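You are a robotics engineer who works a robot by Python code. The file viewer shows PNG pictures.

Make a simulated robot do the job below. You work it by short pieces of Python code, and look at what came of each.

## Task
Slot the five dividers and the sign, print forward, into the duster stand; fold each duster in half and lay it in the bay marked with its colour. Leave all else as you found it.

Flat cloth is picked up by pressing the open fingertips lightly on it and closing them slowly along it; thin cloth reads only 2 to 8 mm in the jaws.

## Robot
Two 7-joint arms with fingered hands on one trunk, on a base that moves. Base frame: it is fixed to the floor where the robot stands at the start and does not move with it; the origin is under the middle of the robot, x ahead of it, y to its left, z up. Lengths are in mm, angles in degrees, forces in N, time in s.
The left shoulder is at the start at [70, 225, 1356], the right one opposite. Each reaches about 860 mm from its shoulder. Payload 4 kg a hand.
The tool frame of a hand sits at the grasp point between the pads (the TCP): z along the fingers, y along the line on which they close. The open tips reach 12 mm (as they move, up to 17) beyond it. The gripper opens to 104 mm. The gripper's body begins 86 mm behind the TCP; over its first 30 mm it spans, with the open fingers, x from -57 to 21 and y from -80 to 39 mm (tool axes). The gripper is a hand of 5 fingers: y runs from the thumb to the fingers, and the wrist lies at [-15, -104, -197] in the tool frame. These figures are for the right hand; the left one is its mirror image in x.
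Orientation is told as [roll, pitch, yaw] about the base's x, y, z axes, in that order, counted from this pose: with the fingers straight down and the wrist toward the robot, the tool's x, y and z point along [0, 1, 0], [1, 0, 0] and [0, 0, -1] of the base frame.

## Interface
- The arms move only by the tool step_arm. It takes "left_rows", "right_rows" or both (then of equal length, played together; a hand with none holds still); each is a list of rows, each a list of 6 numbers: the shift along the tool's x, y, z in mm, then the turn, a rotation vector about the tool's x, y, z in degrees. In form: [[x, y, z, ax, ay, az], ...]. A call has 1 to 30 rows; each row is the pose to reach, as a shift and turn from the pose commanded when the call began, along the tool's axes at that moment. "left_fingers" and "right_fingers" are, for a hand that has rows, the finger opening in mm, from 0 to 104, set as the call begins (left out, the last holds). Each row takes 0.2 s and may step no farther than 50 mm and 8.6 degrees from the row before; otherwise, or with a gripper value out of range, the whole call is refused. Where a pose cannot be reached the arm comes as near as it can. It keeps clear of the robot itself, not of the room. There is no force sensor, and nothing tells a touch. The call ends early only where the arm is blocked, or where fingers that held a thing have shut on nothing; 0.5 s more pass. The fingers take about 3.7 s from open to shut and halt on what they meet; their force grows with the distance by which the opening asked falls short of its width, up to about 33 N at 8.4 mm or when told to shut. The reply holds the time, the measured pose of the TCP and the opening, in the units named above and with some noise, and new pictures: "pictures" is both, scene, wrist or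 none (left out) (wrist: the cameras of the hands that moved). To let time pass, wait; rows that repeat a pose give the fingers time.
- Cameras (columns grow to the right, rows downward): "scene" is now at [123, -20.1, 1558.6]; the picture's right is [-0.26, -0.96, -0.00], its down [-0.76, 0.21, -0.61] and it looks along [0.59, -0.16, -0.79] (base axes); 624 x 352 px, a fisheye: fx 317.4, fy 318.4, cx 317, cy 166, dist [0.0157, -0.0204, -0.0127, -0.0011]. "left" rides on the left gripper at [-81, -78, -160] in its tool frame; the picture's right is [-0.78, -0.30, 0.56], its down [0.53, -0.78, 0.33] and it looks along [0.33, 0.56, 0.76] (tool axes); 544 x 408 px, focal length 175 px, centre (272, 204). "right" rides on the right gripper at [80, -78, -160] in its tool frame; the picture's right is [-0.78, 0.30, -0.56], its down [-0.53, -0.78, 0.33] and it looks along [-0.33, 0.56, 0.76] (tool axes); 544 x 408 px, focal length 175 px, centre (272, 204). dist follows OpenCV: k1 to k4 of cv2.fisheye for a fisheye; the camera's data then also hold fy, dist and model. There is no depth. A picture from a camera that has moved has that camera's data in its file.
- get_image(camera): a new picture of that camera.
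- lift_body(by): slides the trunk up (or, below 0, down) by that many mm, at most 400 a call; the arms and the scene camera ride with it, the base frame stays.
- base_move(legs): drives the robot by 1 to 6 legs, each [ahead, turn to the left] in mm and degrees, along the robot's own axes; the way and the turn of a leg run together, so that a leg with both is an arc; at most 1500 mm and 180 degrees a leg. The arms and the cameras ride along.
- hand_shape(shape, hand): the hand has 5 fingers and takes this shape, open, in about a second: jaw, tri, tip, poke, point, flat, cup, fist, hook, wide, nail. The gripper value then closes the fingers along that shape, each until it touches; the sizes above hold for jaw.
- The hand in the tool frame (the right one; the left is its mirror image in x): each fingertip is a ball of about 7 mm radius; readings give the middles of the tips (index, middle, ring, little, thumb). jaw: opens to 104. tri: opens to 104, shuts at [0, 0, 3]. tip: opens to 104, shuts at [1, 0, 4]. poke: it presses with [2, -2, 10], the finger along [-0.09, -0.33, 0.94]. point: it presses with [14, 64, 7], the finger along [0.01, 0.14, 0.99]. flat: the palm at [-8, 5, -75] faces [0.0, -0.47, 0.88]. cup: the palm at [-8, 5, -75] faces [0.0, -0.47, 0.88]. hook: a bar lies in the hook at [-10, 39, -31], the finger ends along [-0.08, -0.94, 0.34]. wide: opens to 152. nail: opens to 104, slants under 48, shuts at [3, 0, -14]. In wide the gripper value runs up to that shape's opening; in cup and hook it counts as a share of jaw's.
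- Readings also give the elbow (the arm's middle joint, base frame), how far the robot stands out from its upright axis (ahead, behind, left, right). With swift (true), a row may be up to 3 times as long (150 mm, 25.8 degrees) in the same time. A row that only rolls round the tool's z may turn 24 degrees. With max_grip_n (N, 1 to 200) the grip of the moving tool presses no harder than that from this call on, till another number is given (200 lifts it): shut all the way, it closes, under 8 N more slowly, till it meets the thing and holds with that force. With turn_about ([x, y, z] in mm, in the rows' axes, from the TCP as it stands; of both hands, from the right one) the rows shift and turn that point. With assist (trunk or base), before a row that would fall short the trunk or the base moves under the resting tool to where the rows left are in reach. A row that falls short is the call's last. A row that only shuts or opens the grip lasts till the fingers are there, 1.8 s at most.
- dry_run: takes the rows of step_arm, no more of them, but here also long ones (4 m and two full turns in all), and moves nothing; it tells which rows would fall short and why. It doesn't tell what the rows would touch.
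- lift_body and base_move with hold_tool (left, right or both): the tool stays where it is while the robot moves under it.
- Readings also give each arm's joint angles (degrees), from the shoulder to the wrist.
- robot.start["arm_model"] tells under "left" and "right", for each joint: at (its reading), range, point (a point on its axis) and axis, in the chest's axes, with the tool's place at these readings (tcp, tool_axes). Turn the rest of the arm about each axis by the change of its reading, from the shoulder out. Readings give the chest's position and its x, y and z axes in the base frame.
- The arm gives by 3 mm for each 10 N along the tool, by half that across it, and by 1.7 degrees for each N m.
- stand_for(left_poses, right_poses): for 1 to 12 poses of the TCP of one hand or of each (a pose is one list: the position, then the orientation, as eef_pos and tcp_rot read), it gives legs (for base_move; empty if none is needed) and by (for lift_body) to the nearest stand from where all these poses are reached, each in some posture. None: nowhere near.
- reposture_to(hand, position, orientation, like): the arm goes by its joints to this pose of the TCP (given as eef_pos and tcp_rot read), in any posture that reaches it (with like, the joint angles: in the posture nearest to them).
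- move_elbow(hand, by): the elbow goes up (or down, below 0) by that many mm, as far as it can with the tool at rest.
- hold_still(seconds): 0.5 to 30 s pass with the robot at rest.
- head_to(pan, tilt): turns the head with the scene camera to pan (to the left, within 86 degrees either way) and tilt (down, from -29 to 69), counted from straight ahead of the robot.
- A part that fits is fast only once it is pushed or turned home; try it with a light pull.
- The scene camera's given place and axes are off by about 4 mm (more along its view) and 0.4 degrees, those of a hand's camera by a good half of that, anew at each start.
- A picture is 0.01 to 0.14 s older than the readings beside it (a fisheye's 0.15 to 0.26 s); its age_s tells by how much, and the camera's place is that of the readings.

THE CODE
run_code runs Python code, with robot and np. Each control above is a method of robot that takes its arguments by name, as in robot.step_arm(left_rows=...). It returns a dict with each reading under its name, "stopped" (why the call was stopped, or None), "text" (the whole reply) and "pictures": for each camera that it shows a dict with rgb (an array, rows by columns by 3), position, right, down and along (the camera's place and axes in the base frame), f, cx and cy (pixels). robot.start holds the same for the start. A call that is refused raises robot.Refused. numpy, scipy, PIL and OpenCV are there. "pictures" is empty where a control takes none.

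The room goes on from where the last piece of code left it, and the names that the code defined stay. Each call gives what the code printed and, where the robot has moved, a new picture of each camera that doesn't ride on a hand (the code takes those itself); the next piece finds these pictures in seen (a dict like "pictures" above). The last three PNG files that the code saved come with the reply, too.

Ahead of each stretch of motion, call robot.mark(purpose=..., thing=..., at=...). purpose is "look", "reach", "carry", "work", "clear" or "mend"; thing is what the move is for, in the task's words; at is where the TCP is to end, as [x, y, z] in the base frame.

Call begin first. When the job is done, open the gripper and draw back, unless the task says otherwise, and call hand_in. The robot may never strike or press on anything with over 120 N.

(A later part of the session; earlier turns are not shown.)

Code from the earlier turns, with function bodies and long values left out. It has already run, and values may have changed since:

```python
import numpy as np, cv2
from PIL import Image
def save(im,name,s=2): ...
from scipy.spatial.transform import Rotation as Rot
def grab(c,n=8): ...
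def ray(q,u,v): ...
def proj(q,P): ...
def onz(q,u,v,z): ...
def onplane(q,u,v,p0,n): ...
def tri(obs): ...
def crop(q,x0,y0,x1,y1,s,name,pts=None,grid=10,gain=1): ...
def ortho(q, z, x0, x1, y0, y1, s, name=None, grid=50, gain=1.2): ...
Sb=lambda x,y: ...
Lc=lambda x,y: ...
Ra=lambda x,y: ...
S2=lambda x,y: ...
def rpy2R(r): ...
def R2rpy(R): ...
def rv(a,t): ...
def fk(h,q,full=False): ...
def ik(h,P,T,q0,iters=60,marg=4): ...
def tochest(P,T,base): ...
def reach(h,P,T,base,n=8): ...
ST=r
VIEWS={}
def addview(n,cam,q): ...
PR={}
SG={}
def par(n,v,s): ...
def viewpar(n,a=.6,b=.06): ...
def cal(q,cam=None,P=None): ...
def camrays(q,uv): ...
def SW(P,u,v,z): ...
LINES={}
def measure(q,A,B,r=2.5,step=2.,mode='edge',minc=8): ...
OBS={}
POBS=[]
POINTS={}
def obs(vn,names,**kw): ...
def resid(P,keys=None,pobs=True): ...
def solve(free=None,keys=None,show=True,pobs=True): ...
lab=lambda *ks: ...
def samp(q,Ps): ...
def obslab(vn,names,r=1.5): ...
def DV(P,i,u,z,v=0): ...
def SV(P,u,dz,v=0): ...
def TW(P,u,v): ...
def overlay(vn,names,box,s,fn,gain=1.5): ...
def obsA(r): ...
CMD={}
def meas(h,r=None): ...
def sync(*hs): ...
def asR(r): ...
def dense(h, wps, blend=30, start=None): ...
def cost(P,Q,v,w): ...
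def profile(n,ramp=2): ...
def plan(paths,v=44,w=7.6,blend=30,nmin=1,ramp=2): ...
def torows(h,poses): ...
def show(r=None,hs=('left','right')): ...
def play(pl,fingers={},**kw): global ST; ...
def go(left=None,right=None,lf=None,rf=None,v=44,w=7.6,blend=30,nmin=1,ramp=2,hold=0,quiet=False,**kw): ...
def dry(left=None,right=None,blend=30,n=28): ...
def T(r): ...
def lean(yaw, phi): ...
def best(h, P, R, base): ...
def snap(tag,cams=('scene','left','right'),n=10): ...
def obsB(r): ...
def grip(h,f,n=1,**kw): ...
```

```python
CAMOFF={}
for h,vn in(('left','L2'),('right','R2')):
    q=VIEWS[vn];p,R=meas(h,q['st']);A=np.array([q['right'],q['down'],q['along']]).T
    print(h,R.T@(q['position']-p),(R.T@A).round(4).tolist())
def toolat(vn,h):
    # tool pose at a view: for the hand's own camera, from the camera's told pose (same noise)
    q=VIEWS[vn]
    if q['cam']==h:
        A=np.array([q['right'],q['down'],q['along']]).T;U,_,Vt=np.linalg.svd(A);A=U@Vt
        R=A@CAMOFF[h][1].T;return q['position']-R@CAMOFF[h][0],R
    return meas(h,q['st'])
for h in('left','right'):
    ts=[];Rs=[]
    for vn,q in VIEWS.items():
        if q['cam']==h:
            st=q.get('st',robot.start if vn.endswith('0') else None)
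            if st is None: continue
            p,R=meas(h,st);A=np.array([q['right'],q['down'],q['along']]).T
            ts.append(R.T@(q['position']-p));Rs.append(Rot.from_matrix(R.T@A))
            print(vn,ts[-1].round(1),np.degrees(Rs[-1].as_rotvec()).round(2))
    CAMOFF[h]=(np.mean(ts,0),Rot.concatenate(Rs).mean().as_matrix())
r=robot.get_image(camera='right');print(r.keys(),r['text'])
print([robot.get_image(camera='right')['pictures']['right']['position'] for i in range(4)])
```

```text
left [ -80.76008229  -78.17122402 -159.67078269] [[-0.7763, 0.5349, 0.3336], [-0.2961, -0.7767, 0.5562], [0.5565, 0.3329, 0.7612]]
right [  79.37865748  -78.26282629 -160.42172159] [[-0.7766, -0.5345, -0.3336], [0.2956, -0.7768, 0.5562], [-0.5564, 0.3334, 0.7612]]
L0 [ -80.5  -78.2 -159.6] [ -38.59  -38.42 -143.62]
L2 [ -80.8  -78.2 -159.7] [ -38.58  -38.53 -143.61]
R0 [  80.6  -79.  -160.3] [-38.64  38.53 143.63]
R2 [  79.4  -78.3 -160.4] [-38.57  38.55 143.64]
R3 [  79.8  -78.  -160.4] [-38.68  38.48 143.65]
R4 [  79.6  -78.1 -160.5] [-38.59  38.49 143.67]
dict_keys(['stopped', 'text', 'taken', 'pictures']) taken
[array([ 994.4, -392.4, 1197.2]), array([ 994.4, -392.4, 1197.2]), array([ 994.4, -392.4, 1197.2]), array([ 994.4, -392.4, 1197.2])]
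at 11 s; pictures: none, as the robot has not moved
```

```python
CAMOFF['right']=(np.array([80.2,-78.3,-160.2]),CAMOFF['right'][1]);CAMOFF['left']=(np.array([-80.2,-78.3,-160.2]),CAMOFF['left'][1])
# held plate: frame at the middle of its top edge, axes like the tool's (x along, y across, z down)
def plate(tag,h,L,H,th,init=(0,0,-24,0,0,0)):
    for n,v,s in zip('x y z rx ry rz'.split(),init,(8,4,6,8,5,15)): par(f'{tag}.{n}',v,s)
    PL[tag]=dict(h=h,L=L,H=H,th=th)
PL={}
def inhand(tag,P=None):
    P=P or PR;return np.array([P[f'{tag}.{n}'] for n in'xyz']),Rot.from_rotvec(np.radians([P[f'{tag}.r{n}'] for n in'xyz'])).as_matrix()
def platelines(tag,vn):
    d=PL[tag];p,R=toolat(vn,d['h']);own=VIEWS[vn]['cam']==d['h']
    def W(P,x,y,z):
        t,Q=inhand(tag,P);g=lambda k:P[d[k]] if isinstance(d[k],str) else d[k]
        X=p+R@(t+Q@np.array([x*g('L'),y*g('th'),z*g('H')]))
        if own: # the view's own pose error moves the held thing with the camera
            q=VIEWS[vn];A=np.array([q['right'],q['down'],q['along']]).T
            tt=np.array([P[f'{vn}_t{i}'] for i in range(3)]);rr=np.radians([P[f'{vn}_r{i}'] for i in range(3)])
            X=X+A@tt+np.cross(A@rr,X-q['position'])
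        return X
    for s,y in(('t',-1),('f',1)): # thumb side, finger side
        LINES[f'{vn}top{s}']=lambda P,y=y:(W(P,-.97,y,0),W(P,.97,y,0))
        LINES[f'{vn}bot{s}']=lambda P,y=y:(W(P,-.94,y,1),W(P,.94,y,1))
        LINES[f'{vn}p{s}']=lambda P,y=y:(W(P,1,y,.06),W(P,1,y,.88))
        LINES[f'{vn}m{s}']=lambda P,y=y:(W(P,-1,y,.06),W(P,-1,y,.88))
    return W
par('sH',130,3);SG['sL']=(150,.5);par('sth',2,.4)
plate('sg','right','sL','sH','sth',(-2,-2,-24,0,0,9))
W=platelines('sg','R4');platelines('sg','S4')
POINTS['a']=lambda P:W(P,1,0,0);POINTS['b']=lambda P:W(P,1,-1,1);POINTS['c']=lambda P:W(P,-1,-1,1)
POBS[:]=[('R4','a',np.array([155,123.])),('R4','b',np.array([145.5,195.])),('R4','c',np.array([299.5,313.]))]
sgp=[f'sg.{n}' for n in 'x y z rx ry rz'.split()]
solve(sgp,keys=[]);POBS.clear()
for r_ in(2.5,1.5):
    obs('R4','R4topf:.62:1 R4bott R4pt R4mf:.3:1',r=r_);obs('S4','S4pt:.5:1 S4bott:.5:1',r=r_)
    solve(sgp,keys=[k for k in OBS if k[1][:2] in('R4','S4')],show=r_<2)
overlay('R4','R4topf R4bott R4pt R4mf R4mt',(120,100,400,340),5,'a.png')
overlay('S4','S4topf S4bott S4pt S4mf',(400,80,500,230),6,'b.png')
```

```text
bad: []
{'sg.x': (-3.55, 1.88), 'sg.y': (-2.17, 2.24), 'sg.z': (-24.98, 1.76), 'sg.rx': (5.1, 0.79), 'sg.ry': (-1.74, 0.67), 'sg.rz': (10.94, 0.32)}
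bad: [(('R4', 'R4topf'), -0.04, 0.47), (('R4', 'R4bott'), 0.21, 0.5), (('R4', 'R4pt'), 0.18, 0.58)]
{'sg.x': (-3.42, 0.77), 'sg.y': (-3.27, 0.49), 'sg.z': (-27.65, 0.59), 'sg.rx': (5.28, 0.19), 'sg.ry': (-2.26, 0.29), 'sg.rz': (10.92, 0.17)}
at 11 s; pictures: a.png, b.png
```

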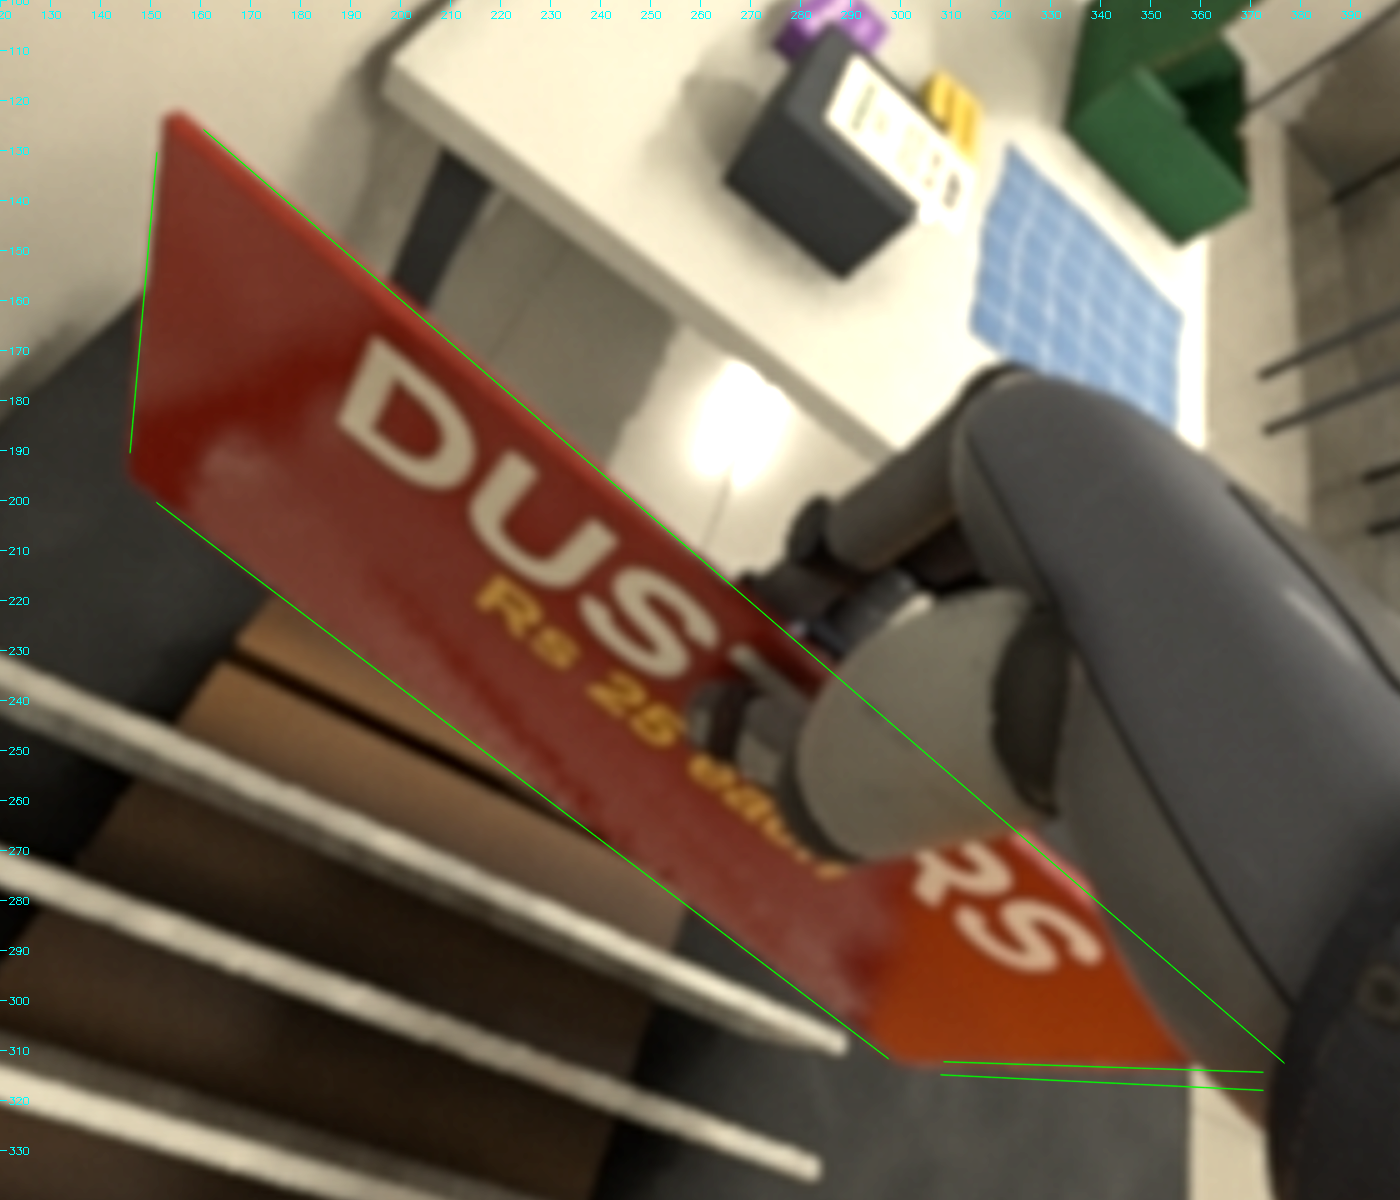

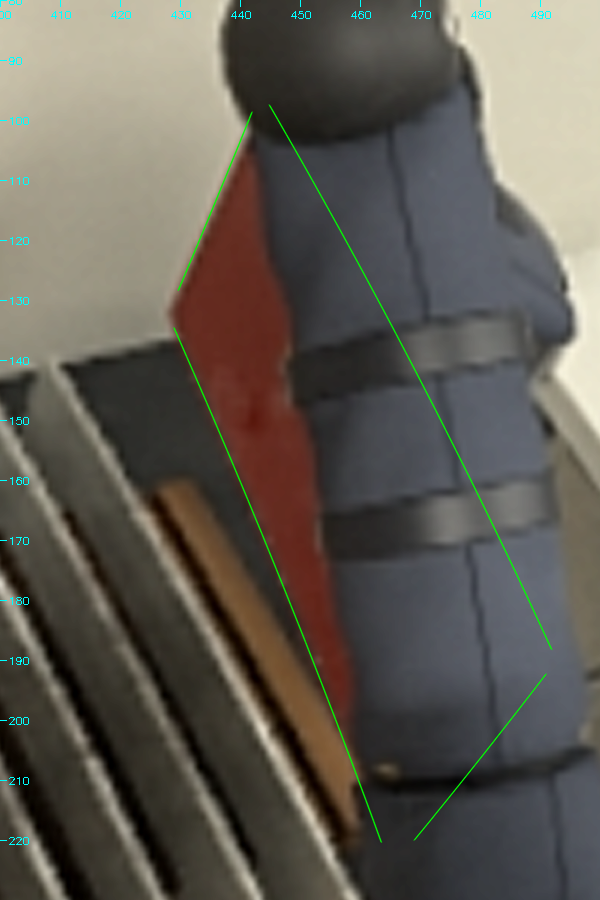

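```python
OBS.pop(('R4','R4mf'),None)
for r_ in(2.5,1.5):
    obs('R4','R4topf:.62:1 R4bott R4pt R4mt:.3:1',r=r_);obs('S4','S4pt:.5:1 S4bott:.5:1',r=r_)
    solve(sgp+['sH'],keys=[k for k in OBS if k[1][:2] in('R4','S4')],show=r_<2)
def toolfor(tag,ptop,yaw):
    # tool pose that puts the plate upright with its top middle at ptop and the given (tool-like) yaw
    t,Q=inhand(tag);R=rpy2R((0,0,yaw))@Q.T;return np.asarray(ptop,float)-R@t,R
p,R=toolfor('sg',(1000,20,1060),-14.5);print(p,R2rpy(R))
dry(right=[(p,R)])
```

```text
bad: [(('R4', 'R4topf'), 0.01, 0.49), (('R4', 'R4bott'), -0.12, 0.57)]
{'sg.x': (-2.13, 0.78), 'sg.y': (0.05, 0.64), 'sg.z': (-23.06, 0.76), 'sg.rx': (6.04, 0.36), 'sg.ry': (-2.06, 0.29), 'sg.rz': (10.84, 0.17), 'sH': (128.87, 1.13)}
[1002.60346482   22.5616021  1037.12979186] [ 1.48328388 -6.20234849 -3.72748624]
14 rows: every row is in reach
right fingertips at the last pose, as now bent (base frame): [[1009.0, 28.0, 1033.0], [1006.0, 10.0, 1034.0], [1003.0, -5.0, 1037.0], [1000.0, -20.0, 1049.0], [995.0, 25.0, 1034.0]]
at 11 s; pictures: scene
```

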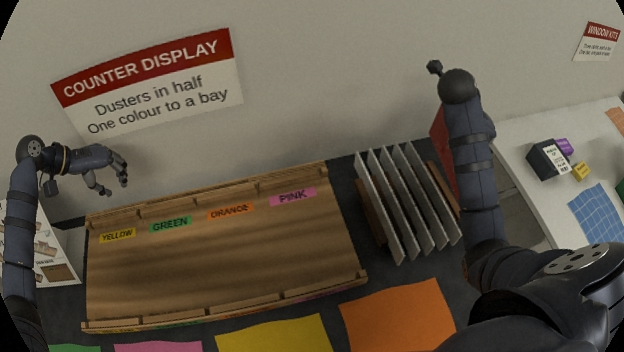

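```python
go(right=[(p,R)],v=40)
def base(legs,**kw):
    global ST
    r=robot.base_move(legs=legs,**kw);ST={**ST,**r};sync();print('base',r['robot x, y, heading'],r['stopped']);show()
base([[0,15]])
print(ST['right_fingertips'])
snap(5)
save(VIEWS['R5']['rgb'],'a.png',2.5);save(VIEWS['L5']['rgb'],'b.png',2.5);save(VIEWS['S5']['rgb'],'c.png',3)
```

```text
right [1003.8, 22.5, 1037.0] [1.3, -6.5, -3.9] open 0.0 q [32.4, -1.4, -43.7, 96.2, -9.9, -90.3, 46.8] elb [697.0, -203.0, 1085.0] err [ 1.2 -0.1 -0.1]
t 14.6 chest [439.0, 0.3, 1355.5] stopped None
base [440.3, -0.7, 15.0] None
left [897.7, 464.5, 1049.0] [-0.1, 0.0, -44.7] open 25.0 q [36.2, 46.1, -21.1, 82.1, 79.8, -80.9, -49.4] elb [534.0, 500.0, 1178.0] err [0. 0. 0.]
right [978.9, 167.8, 1036.6] [1.4, -6.5, 11.1] open 0.0 q [32.3, -1.3, -43.7, 96.3, -9.9, -90.3, 46.9] elb [741.0, -129.0, 1085.0] err [0. 0. 0.]
t 16.1 chest [439.4, -0.2, 1355.5] stopped None
[[6.5, 4.0, 5.1], [-9.2, 4.0, 2.9], [-27.4, 0.5, -0.8], [-42.3, 0.4, -13.2], [-0.6, -9.0, 2.2]]
at 16 s; pictures: scene, a.png, b.png, c.png
```

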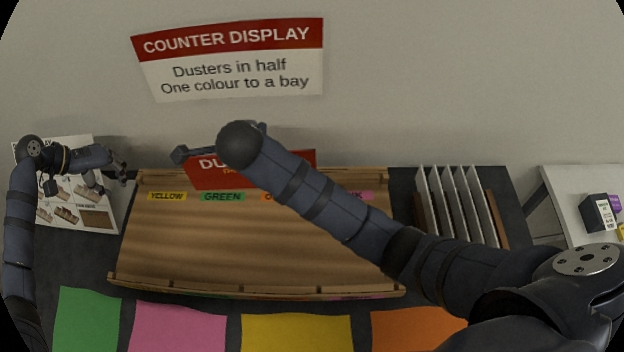

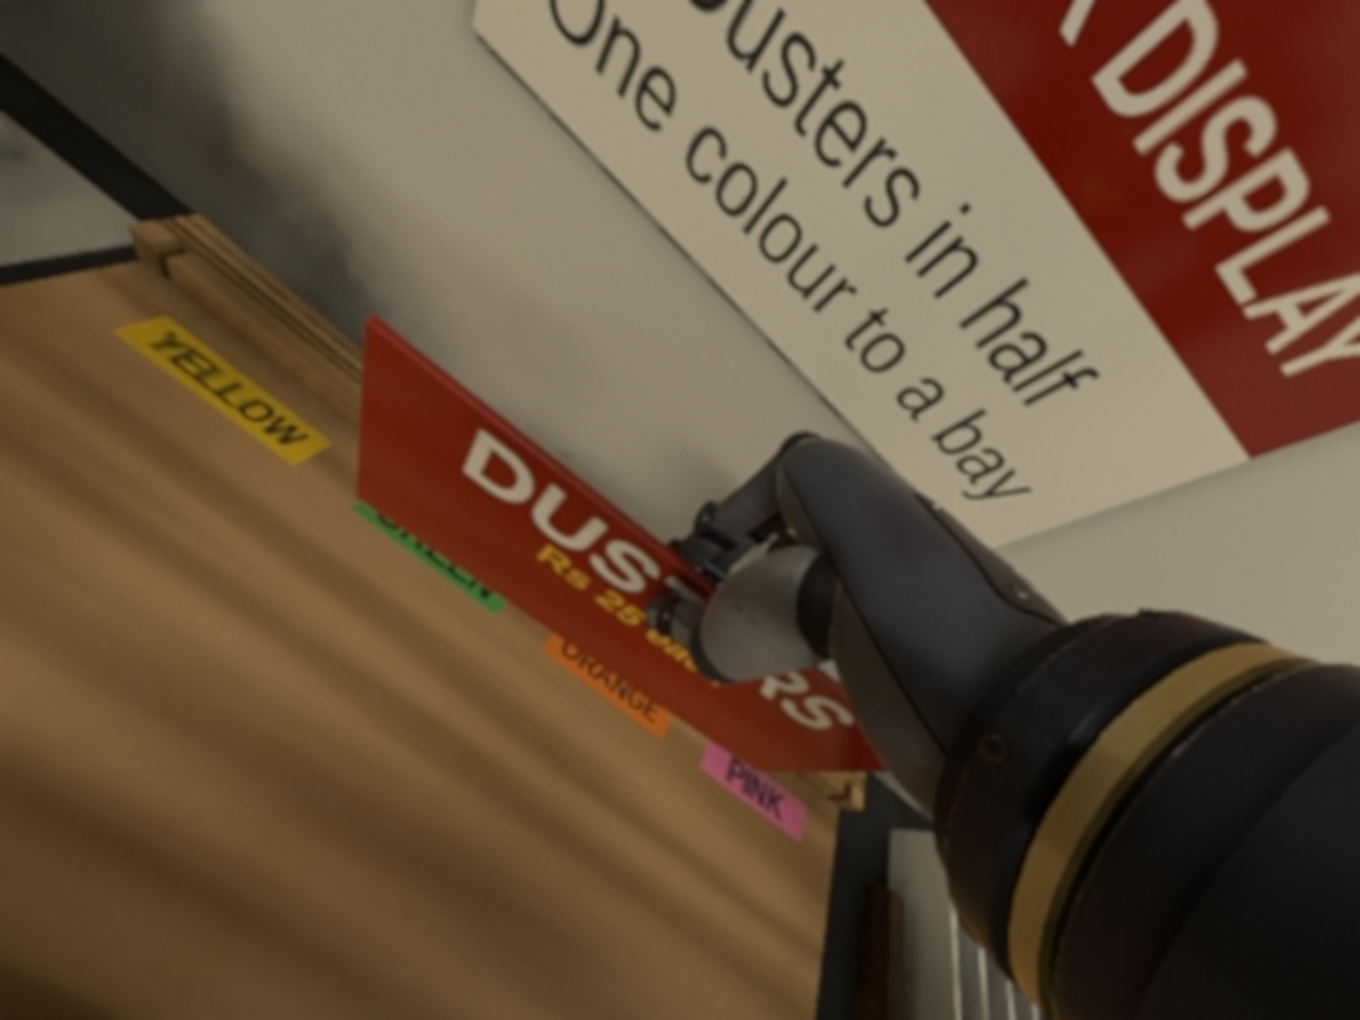

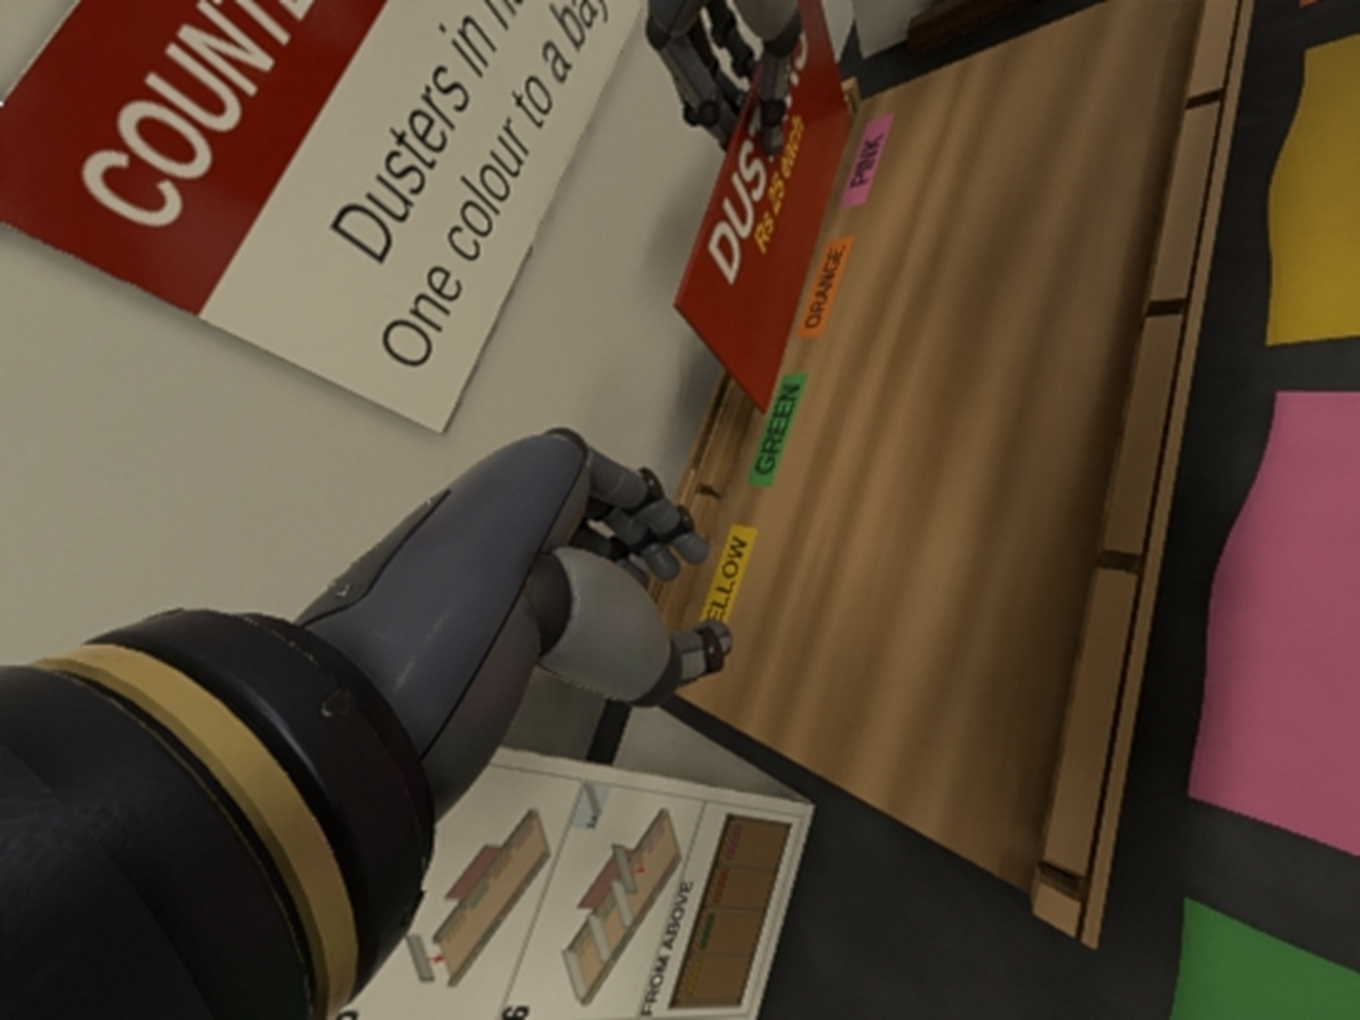

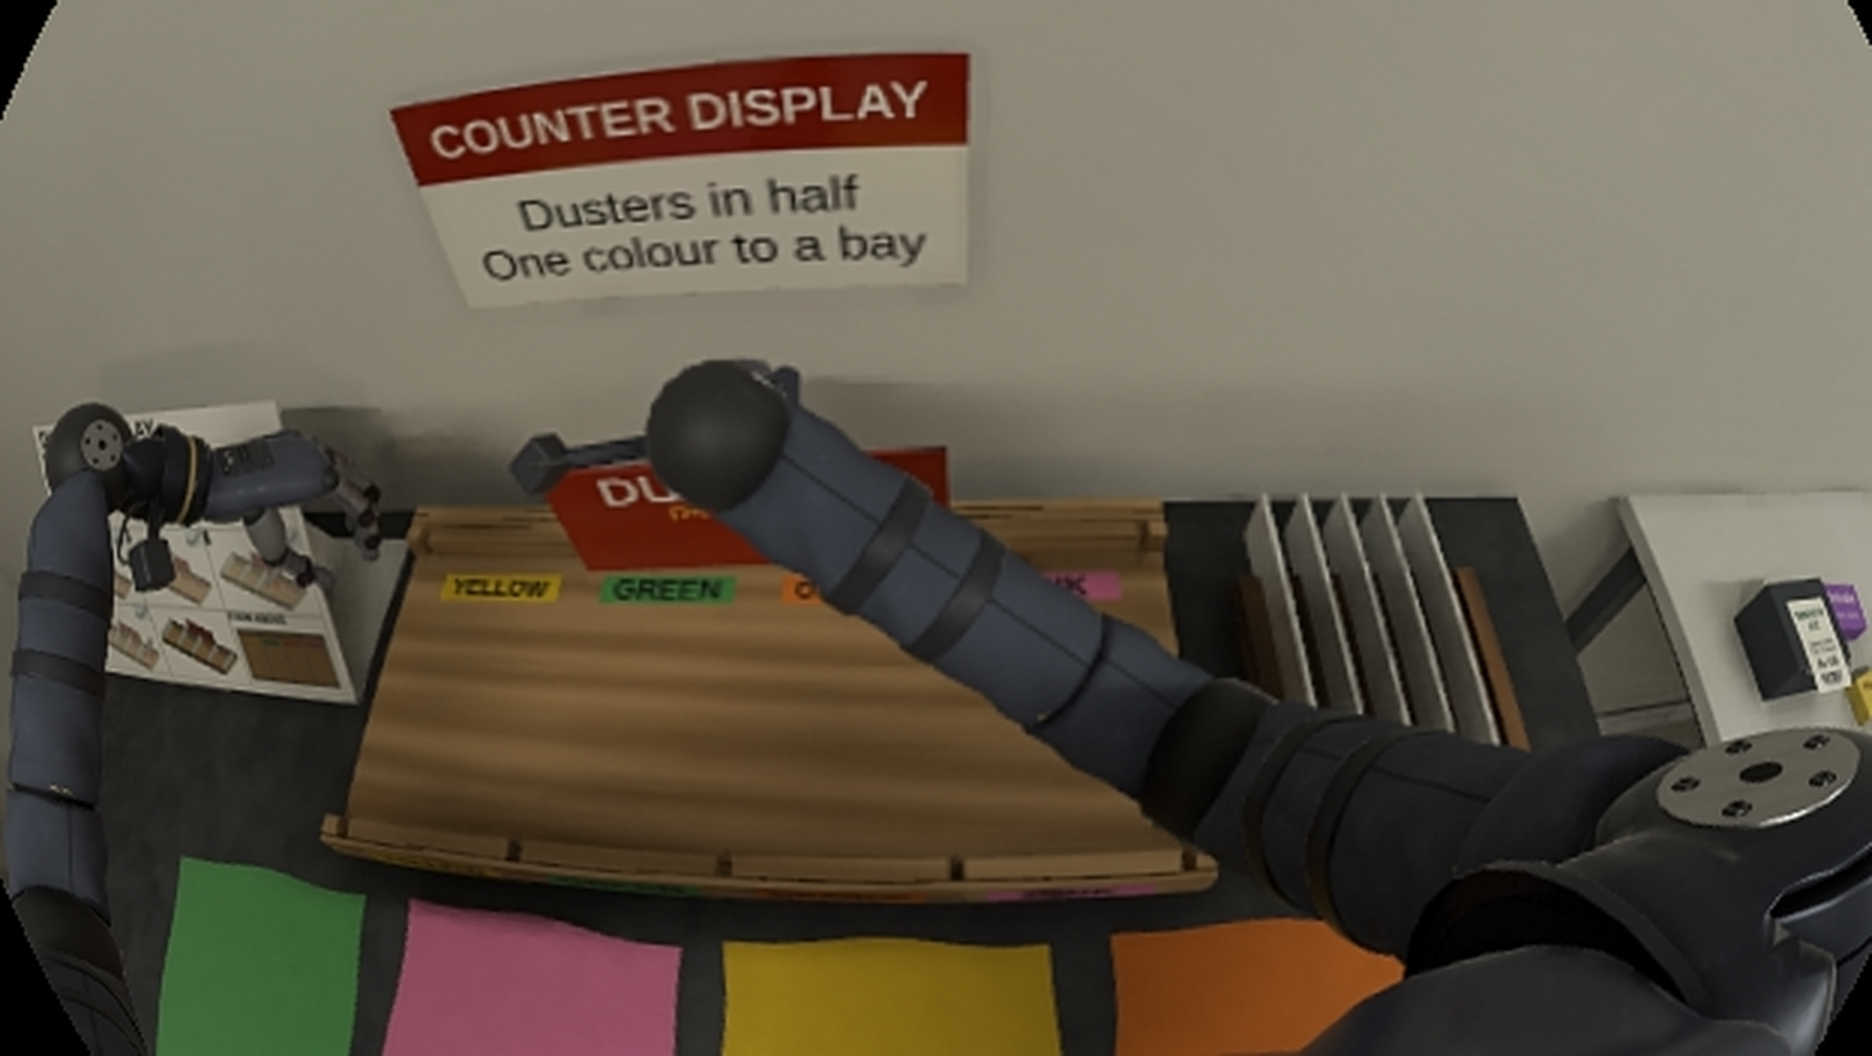

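```python
def obsch(vn,names,fun,**kw):
    q0=VIEWS[vn];keep=q0['rgb'];q0['rgb']=np.repeat(fun(keep.astype(float))[...,None],3,2)
    try: obs(vn,names,**kw)
    finally: q0['rgb']=keep
def fixyellow():
    for (vn,n) in list(OBS):
        if n.startswith('lab3'):
            OBS.pop((vn,n))
            if n[4] in'rl': obs(vn,n,r=1.5,minc=4)
fixyellow()
def obsC(r):
    obslab('L5',lab(1,2)+' lab0r lab0n',r);obs('L5','lab3r sideL:0:.85 sideR:.4:1',r=r,minc=4)
    obslab('R5','lab0n lab0r lab1n lab2n',r);obs('R5',lab(3)+' sideL:.5:1 sideR:.3:.9',r=r,minc=4)
    obslab('S5',lab(2)+' lab1l lab0r',r);obs('S5','lab3l lab3r sideL sideR:.6:1',r=r,minc=4);obs('S5','d0t:.4:.9 d1t:.4:.9 d2t:.4:.9 d3t:.4:.9 d4t:.4:.9',r=r,mode='bright')
obsC(2.5);solve(show=False);obsC(1.5)
def hand_fit(tag,spec,pts=None,extra=[],chan=None,rs=(3,2,1.3),show=True):
    names=[f'{tag}.{n}' for n in 'x y z rx ry rz'.split()];Ws={vn:platelines(tag,vn) for vn in spec}
    if pts:
        POBS.clear()
        for i,(vn,c,uv) in enumerate(pts):
            POINTS[f'p{i}']=lambda P,vn=vn,c=c:Ws[vn](P,*c);POBS.append((vn,f'p{i}',np.array(uv,float)))
        solve(names,keys=[],show=False);POBS.clear()
    for r_ in rs:
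        for vn,s in spec.items():
            s=' '.join(vn+x for x in s.split())
            obs(vn,s,r=r_,minc=4) if chan is None else obsch(vn,s,chan,r=r_,minc=4)
        keys=[k for k in OBS if k[0] in spec and k[1].startswith(k[0])]
        solve(names+extra,keys=keys,show=show and r_==rs[-1])
    return keys
for k in [k for k in OBS if k[1][:2] in('R4','S4')]: OBS.pop(k)
plate('sg5','right','sL','sH','sth',[PR[n] for n in sgp])
hand_fit('sg5',{'R5':'topf:.65:1 bott pt mt:.4:1','L5':'topf:.6:1 bott:.1:1 pf','S5':'bott:.55:1 pt:.3:1 mt:0:.3 topf:0:.1'},
  pts=[('R5',(1,0,0),(372/2.5,318/2.5)),('R5',(1,-1,1),(356/2.5,498/2.5)),('R5',(-1,-1,1),(765/2.5,770/2.5)),('L5',(1,0,0),(677/2.5,305/2.5)),('L5',(1,0,1),(765/2.5,412/2.5)),('S5',(-1,0,0),(945/3,448/3)),('S5',(1,-1,1),(585/3,567/3))],extra=['sH'])
solve();
overlay('R5','R5topf R5bott R5pt R5mt',(120,100,400,340),5,'a.png')
overlay('L5','L5topf L5bott L5pf L5pt',(240,0,380,220),6,'b.png')
overlay('S5','S5topf S5bott S5pt S5mt',(160,130,340,210),8,'c.png')
```

```text
bad: [(('R5', 'R5bott'), 0.16, 0.43), (('S5', 'S5pt'), 0.48, 0.1), (('S5', 'S5mt'), 0.48, 0.03), (('S5', 'S5topf'), -0.36, 0.37)]
{'sg5.x': (-2.31, 0.22), 'sg5.y': (0.47, 0.28), 'sg5.z': (-22.05, 0.41), 'sg5.rx': (5.78, 0.25), 'sg5.ry': (-2.49, 0.12), 'sg5.rz': (8.3, 0.06), 'sH': (128.91, 0.91)}
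bad: [(('L0', 'lab1n'), 0.92, 0.44), (('L0', 'lab1f'), -0.81, 0.23), (('R0', 'sideR'), 0.49, 0.2), (('S1', 'lab1n'), -0.39, 0.36), (('S1', 'lab1f'), 0.04, 0.5), (('R1', 'lab1f'), -0.43, 0.34), (('S2', 'lab1n'), -0.18, 0.58), (('R2', 'd4t'), 0.52, 0.32), (('R2', 'd3t'), -0.08, 1.48), (('L5', 'lab1n'), -0.36, 0.31), (('L5', 'lab1r'), 0.38, 0.51), (('L5', 'lab2n'), 0.48, 0.13)]
{'scene_t0': (4.03, 1.26), 'scene_r0': (-0.24, 0.09), 'scene_t1': (1.46, 1.51), 'scene_r1': (-0.3, 0.08), 'scene_t2': (-1.0, 1.32), 'scene_r2': (0.37, 0.06), 'left_t0': (-1.45, 0.98), 'left_r0': (-0.05, 0.06), 'left_t1': (0.39, 0.91), 'left_r1': (0.14, 0.08), 'left_t2': (0.9, 1.23), 'left_r2': (0.15, 0.06), 'right_t0': (0.05, 1.03), 'right_r0': (-0.13, 0.07), 'right_t1': (-0.89, 0.74), 'right_r1': (0.01, 0.08), 'right_t2': (-0.8, 1.17), 'right_r2': (0.06, 0.06), 'X0': (903.83, 1.32), 'Y0': (188.84, 0.59), 'psi': (0.48, 0.06), 'pitch': (175.42, 0.18), 'lw': (65.29, 0.09), 'ul0': (94.38, 1.28), 'ul1': (124.6, 1.3), 'zf': (832.7, 1.52), 'W': (373.02, 0.39), 'ub': (191.61, 1.51), 'zt': (853.3, 1.83), 'uf': (-171.0, 0.01), 'zb': (822.31, 1.95), 'flw': (63.0, 4.0), 'fl0': (828.0, 8.0), 'fl1': (858.0, 8.0), 'flv': (-0.0, 3.0), 'tx0': (-487.0, 20.0), 'tx1': (211.0, 20.0), 'tpsi': (0.6, 2.0), 'd0x': (914.95, 20.0), 'd0y': (-271.71, 0.58), 'd0a': (0.54, 0.12), 'd1x': (914.95, 20.0), 'd1y': (-311.64, 0.58), 'd1a': (0.48, 0.1), 'd2x': (914.95, 20.0), 'd2y': (-351.41, 0.58), 'd2a': (0.48, 0.09), 'd3x': (914.91, 19.99), 'd3y': (-391.13, 0.62), 'd3a': (0.73, 0.09), 'd4x': (914.97, 20.0), 'd4y': (-431.67, 0.6), 'd4a': (0.27, 0.12), 'dzt': (895.68, 1.56), 'dL': (160.0, 4.0), 'dzb': (829.0, 8.0), 'sx': (913.43, 0.99), 'sy': (-472.64, 0.74), 'sa': (0.62, 0.12), 'sl': (-0.51, 0.51), 'sL': (149.53, 0.28), 'szt': (959.55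, 1.86), 'dth': (3.23, 0.1), 'sH': (128.13, 1.17), 'sth': (1.99, 0.34), 'sg.x': (-2.0, 8.0), 'sg.y': (-2.0, 4.0), 'sg.z': (-24.0, 6.0), 'sg.rx': (-0.0, 8.0), 'sg.ry': (0.0, 5.0), 'sg.rz': (9.0, 15.0), 'sg5.x': (-1.7, 0.71), 'sg5.y': (0.13, 0.58), 'sg5.z': (-22.86, 1.6), 'sg5.rx': (5.77, 0.3), 'sg5.ry': (-2.65, 0.17), 'sg5.rz': (8.3, 0.11)}
at 16 s; pictures: a.png, b.png, c.png
```

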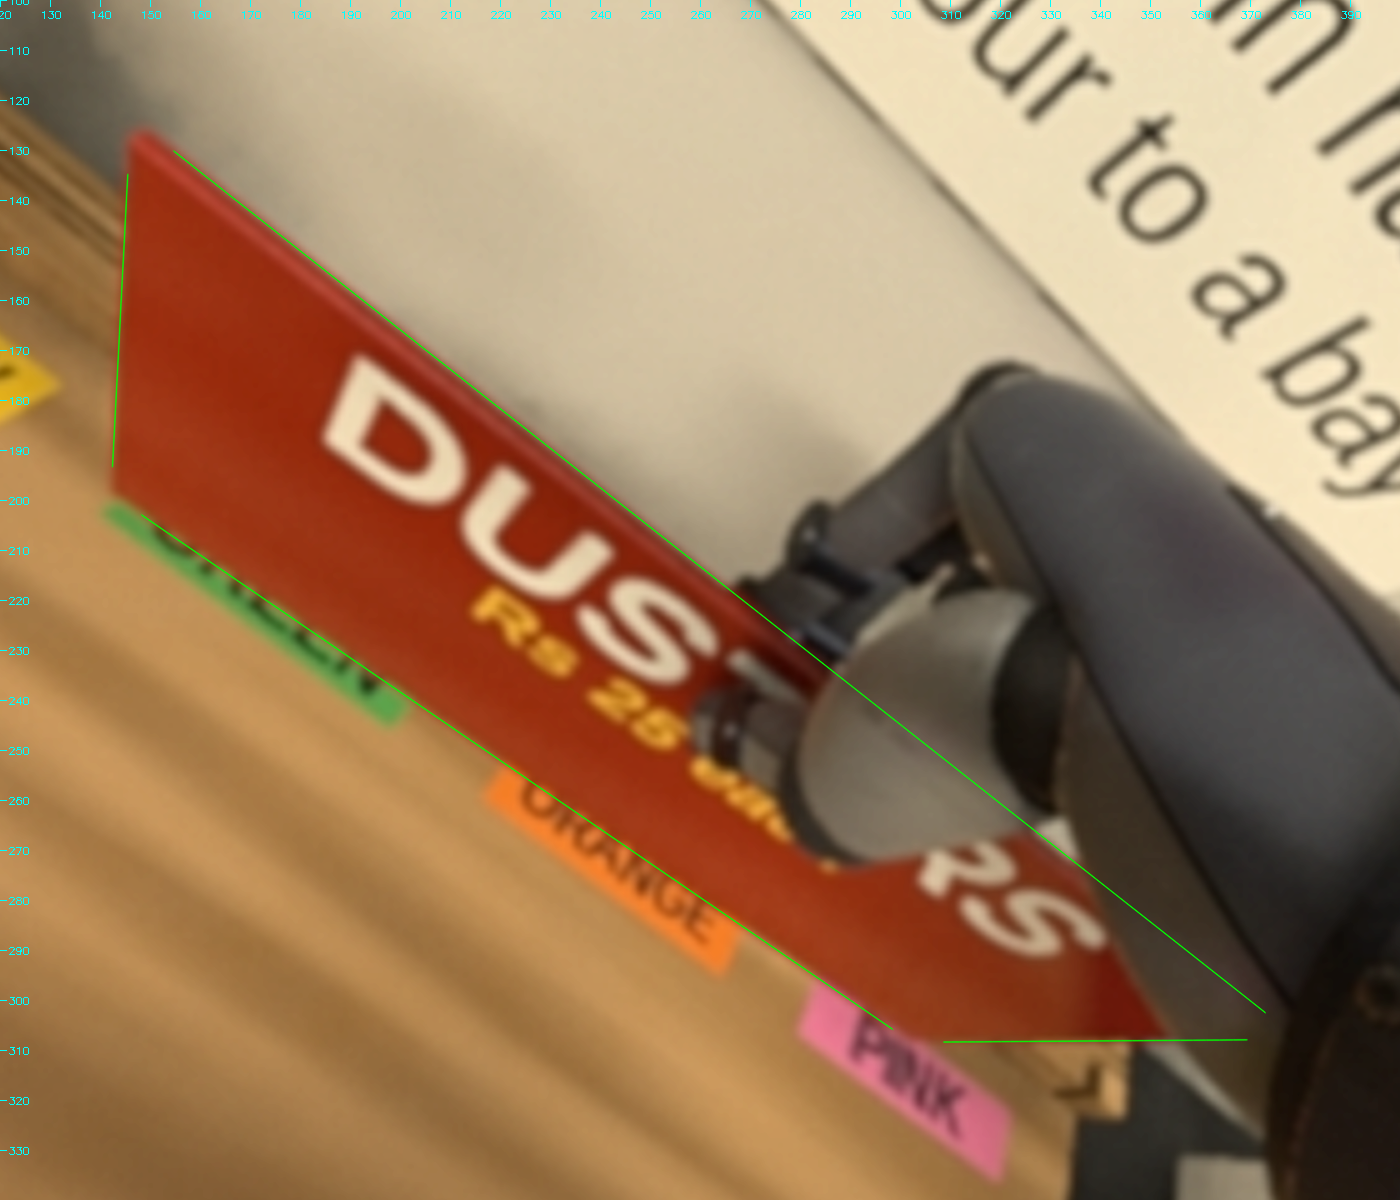

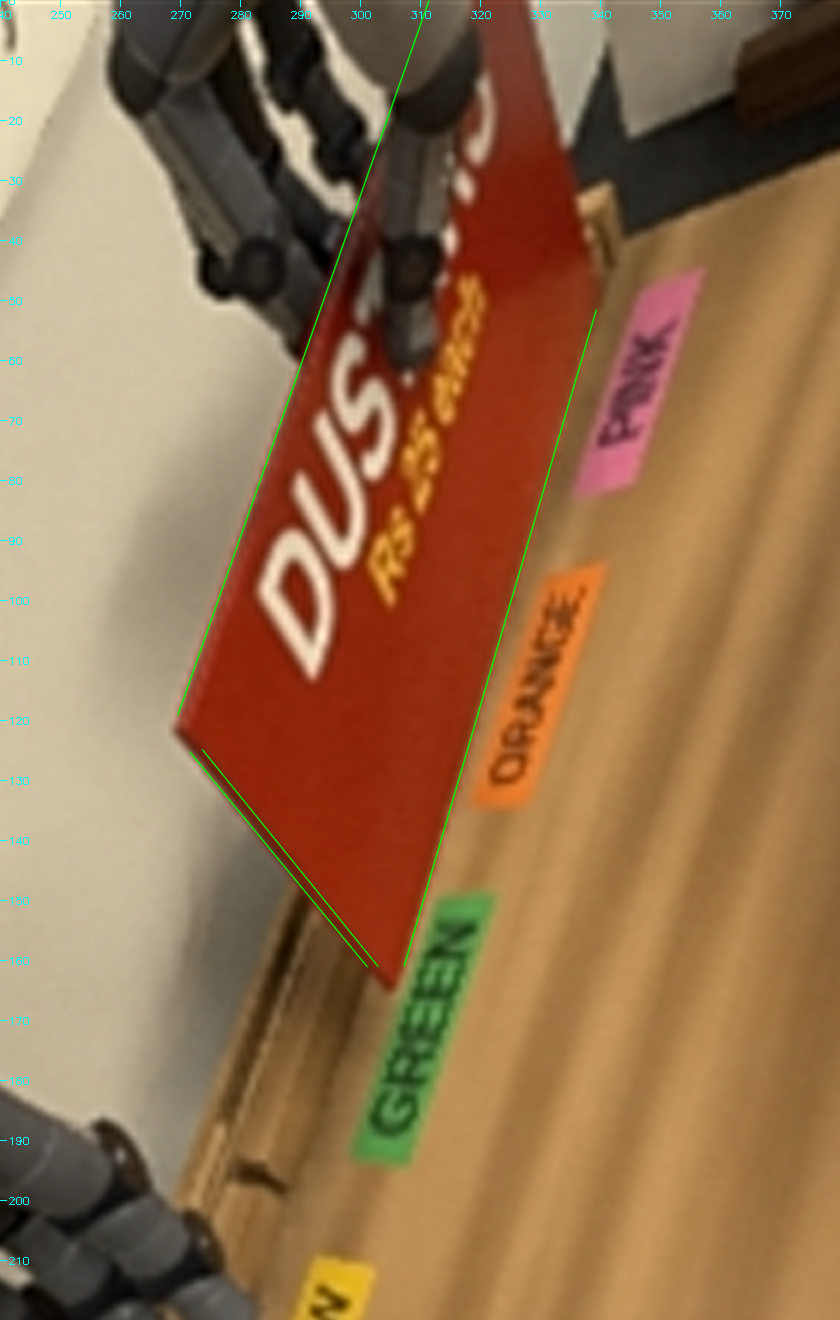

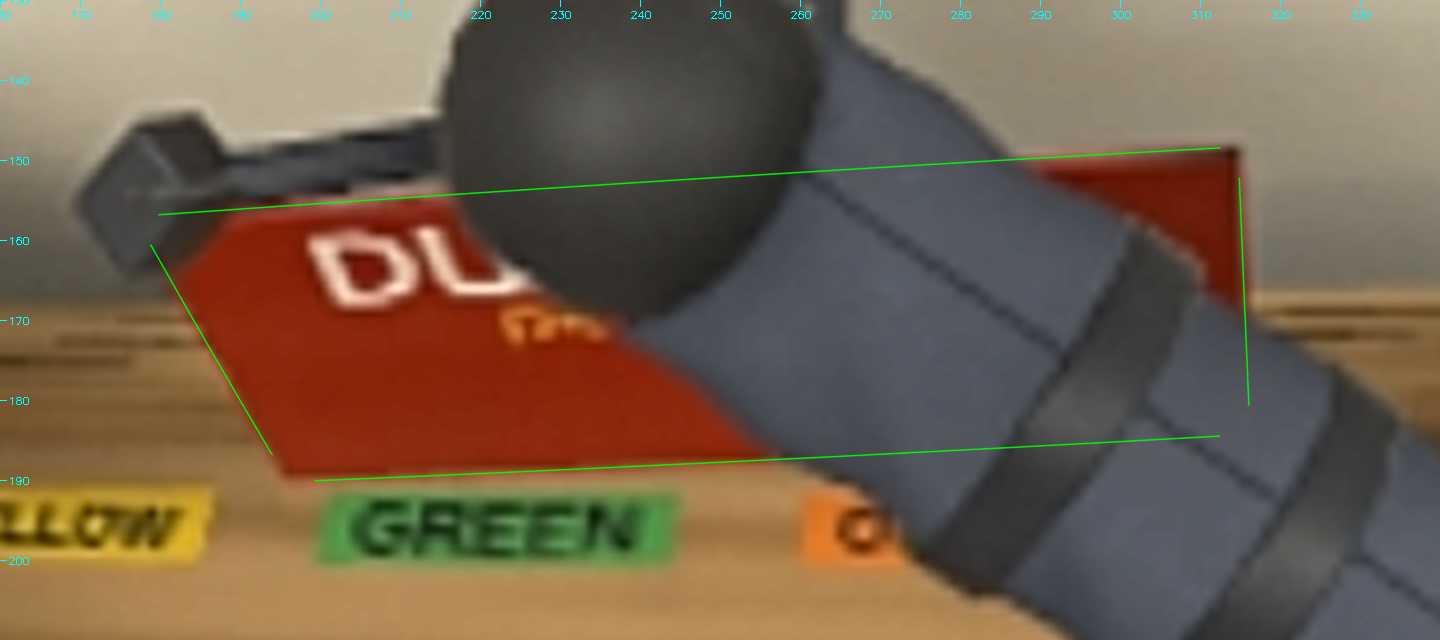

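```python
def sortho(vn,z,u0,u1,v0,v1,s,grid=10,gain=1.7):
    q=cal(VIEWS[vn]) if isinstance(vn,str) else vn
    H=int((u1-u0)*s);Wd=int((v1-v0)*s);U,V=np.meshgrid(u1-np.arange(H)/s,v1-np.arange(Wd)/s,indexing='ij')
    a=np.radians(PR['psi']);P=np.stack([PR['X0']+U*np.cos(a)-V*np.sin(a),PR['Y0']+U*np.sin(a)+V*np.cos(a),np.full_like(U,z)],-1)
    uv=proj(q,P).astype(np.float32);o=cv2.remap(q['rgb'],uv[...,0],uv[...,1],cv2.INTER_CUBIC);o=np.clip(o*float(gain),0,255).astype(np.uint8)
    if grid:
        for u in range(int(np.ceil(u0/grid))*grid,int(u1),grid):
            r=int(round((u1-u)*s));cv2.putText(o,str(u),(2,r+4),0,.38,(0,255,255),1)
            for v in range(int(np.ceil(v0/grid))*grid,int(v1),grid): cv2.circle(o,(int(round((v1-v)*s)),r),1,(0,255,255),-1)
        for v in range(int(np.ceil(v0/grid))*grid,int(v1),grid*(1 if s*grid>35 else 2)): cv2.putText(o,str(v),(int(round((v1-v)*s))-12,12),0,.38,(0,255,255),1)
    return o
def stack(rows,fn): Image.fromarray(np.vstack([np.hstack(r) if isinstance(r,list) else r for r in rows])).save(fn)
stack([[sortho(vn,860,135,200,-385,-325,5),sortho(vn,860,135,200,-200,-130,5),sortho(vn,860,135,200,-30,30,5),sortho(vn,860,135,200,130,200,5),sortho(vn,860,135,200,325,385,5)] for vn in('L1','L2','S2','R5')],'a.png')
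stack([[sortho(vn,866,-185,-130,-385,-325,5),sortho(vn,866,-185,-130,-205,-145,5),sortho(vn,866,-185,-130,-30,30,5),sortho(vn,866,-185,-130,145,205,5),sortho(vn,866,-185,-130,325,385,5)] for vn in('L0','L2','L5','S5','R1')],'b.png')
```

```text
at 16 s; pictures: a.png, b.png
```

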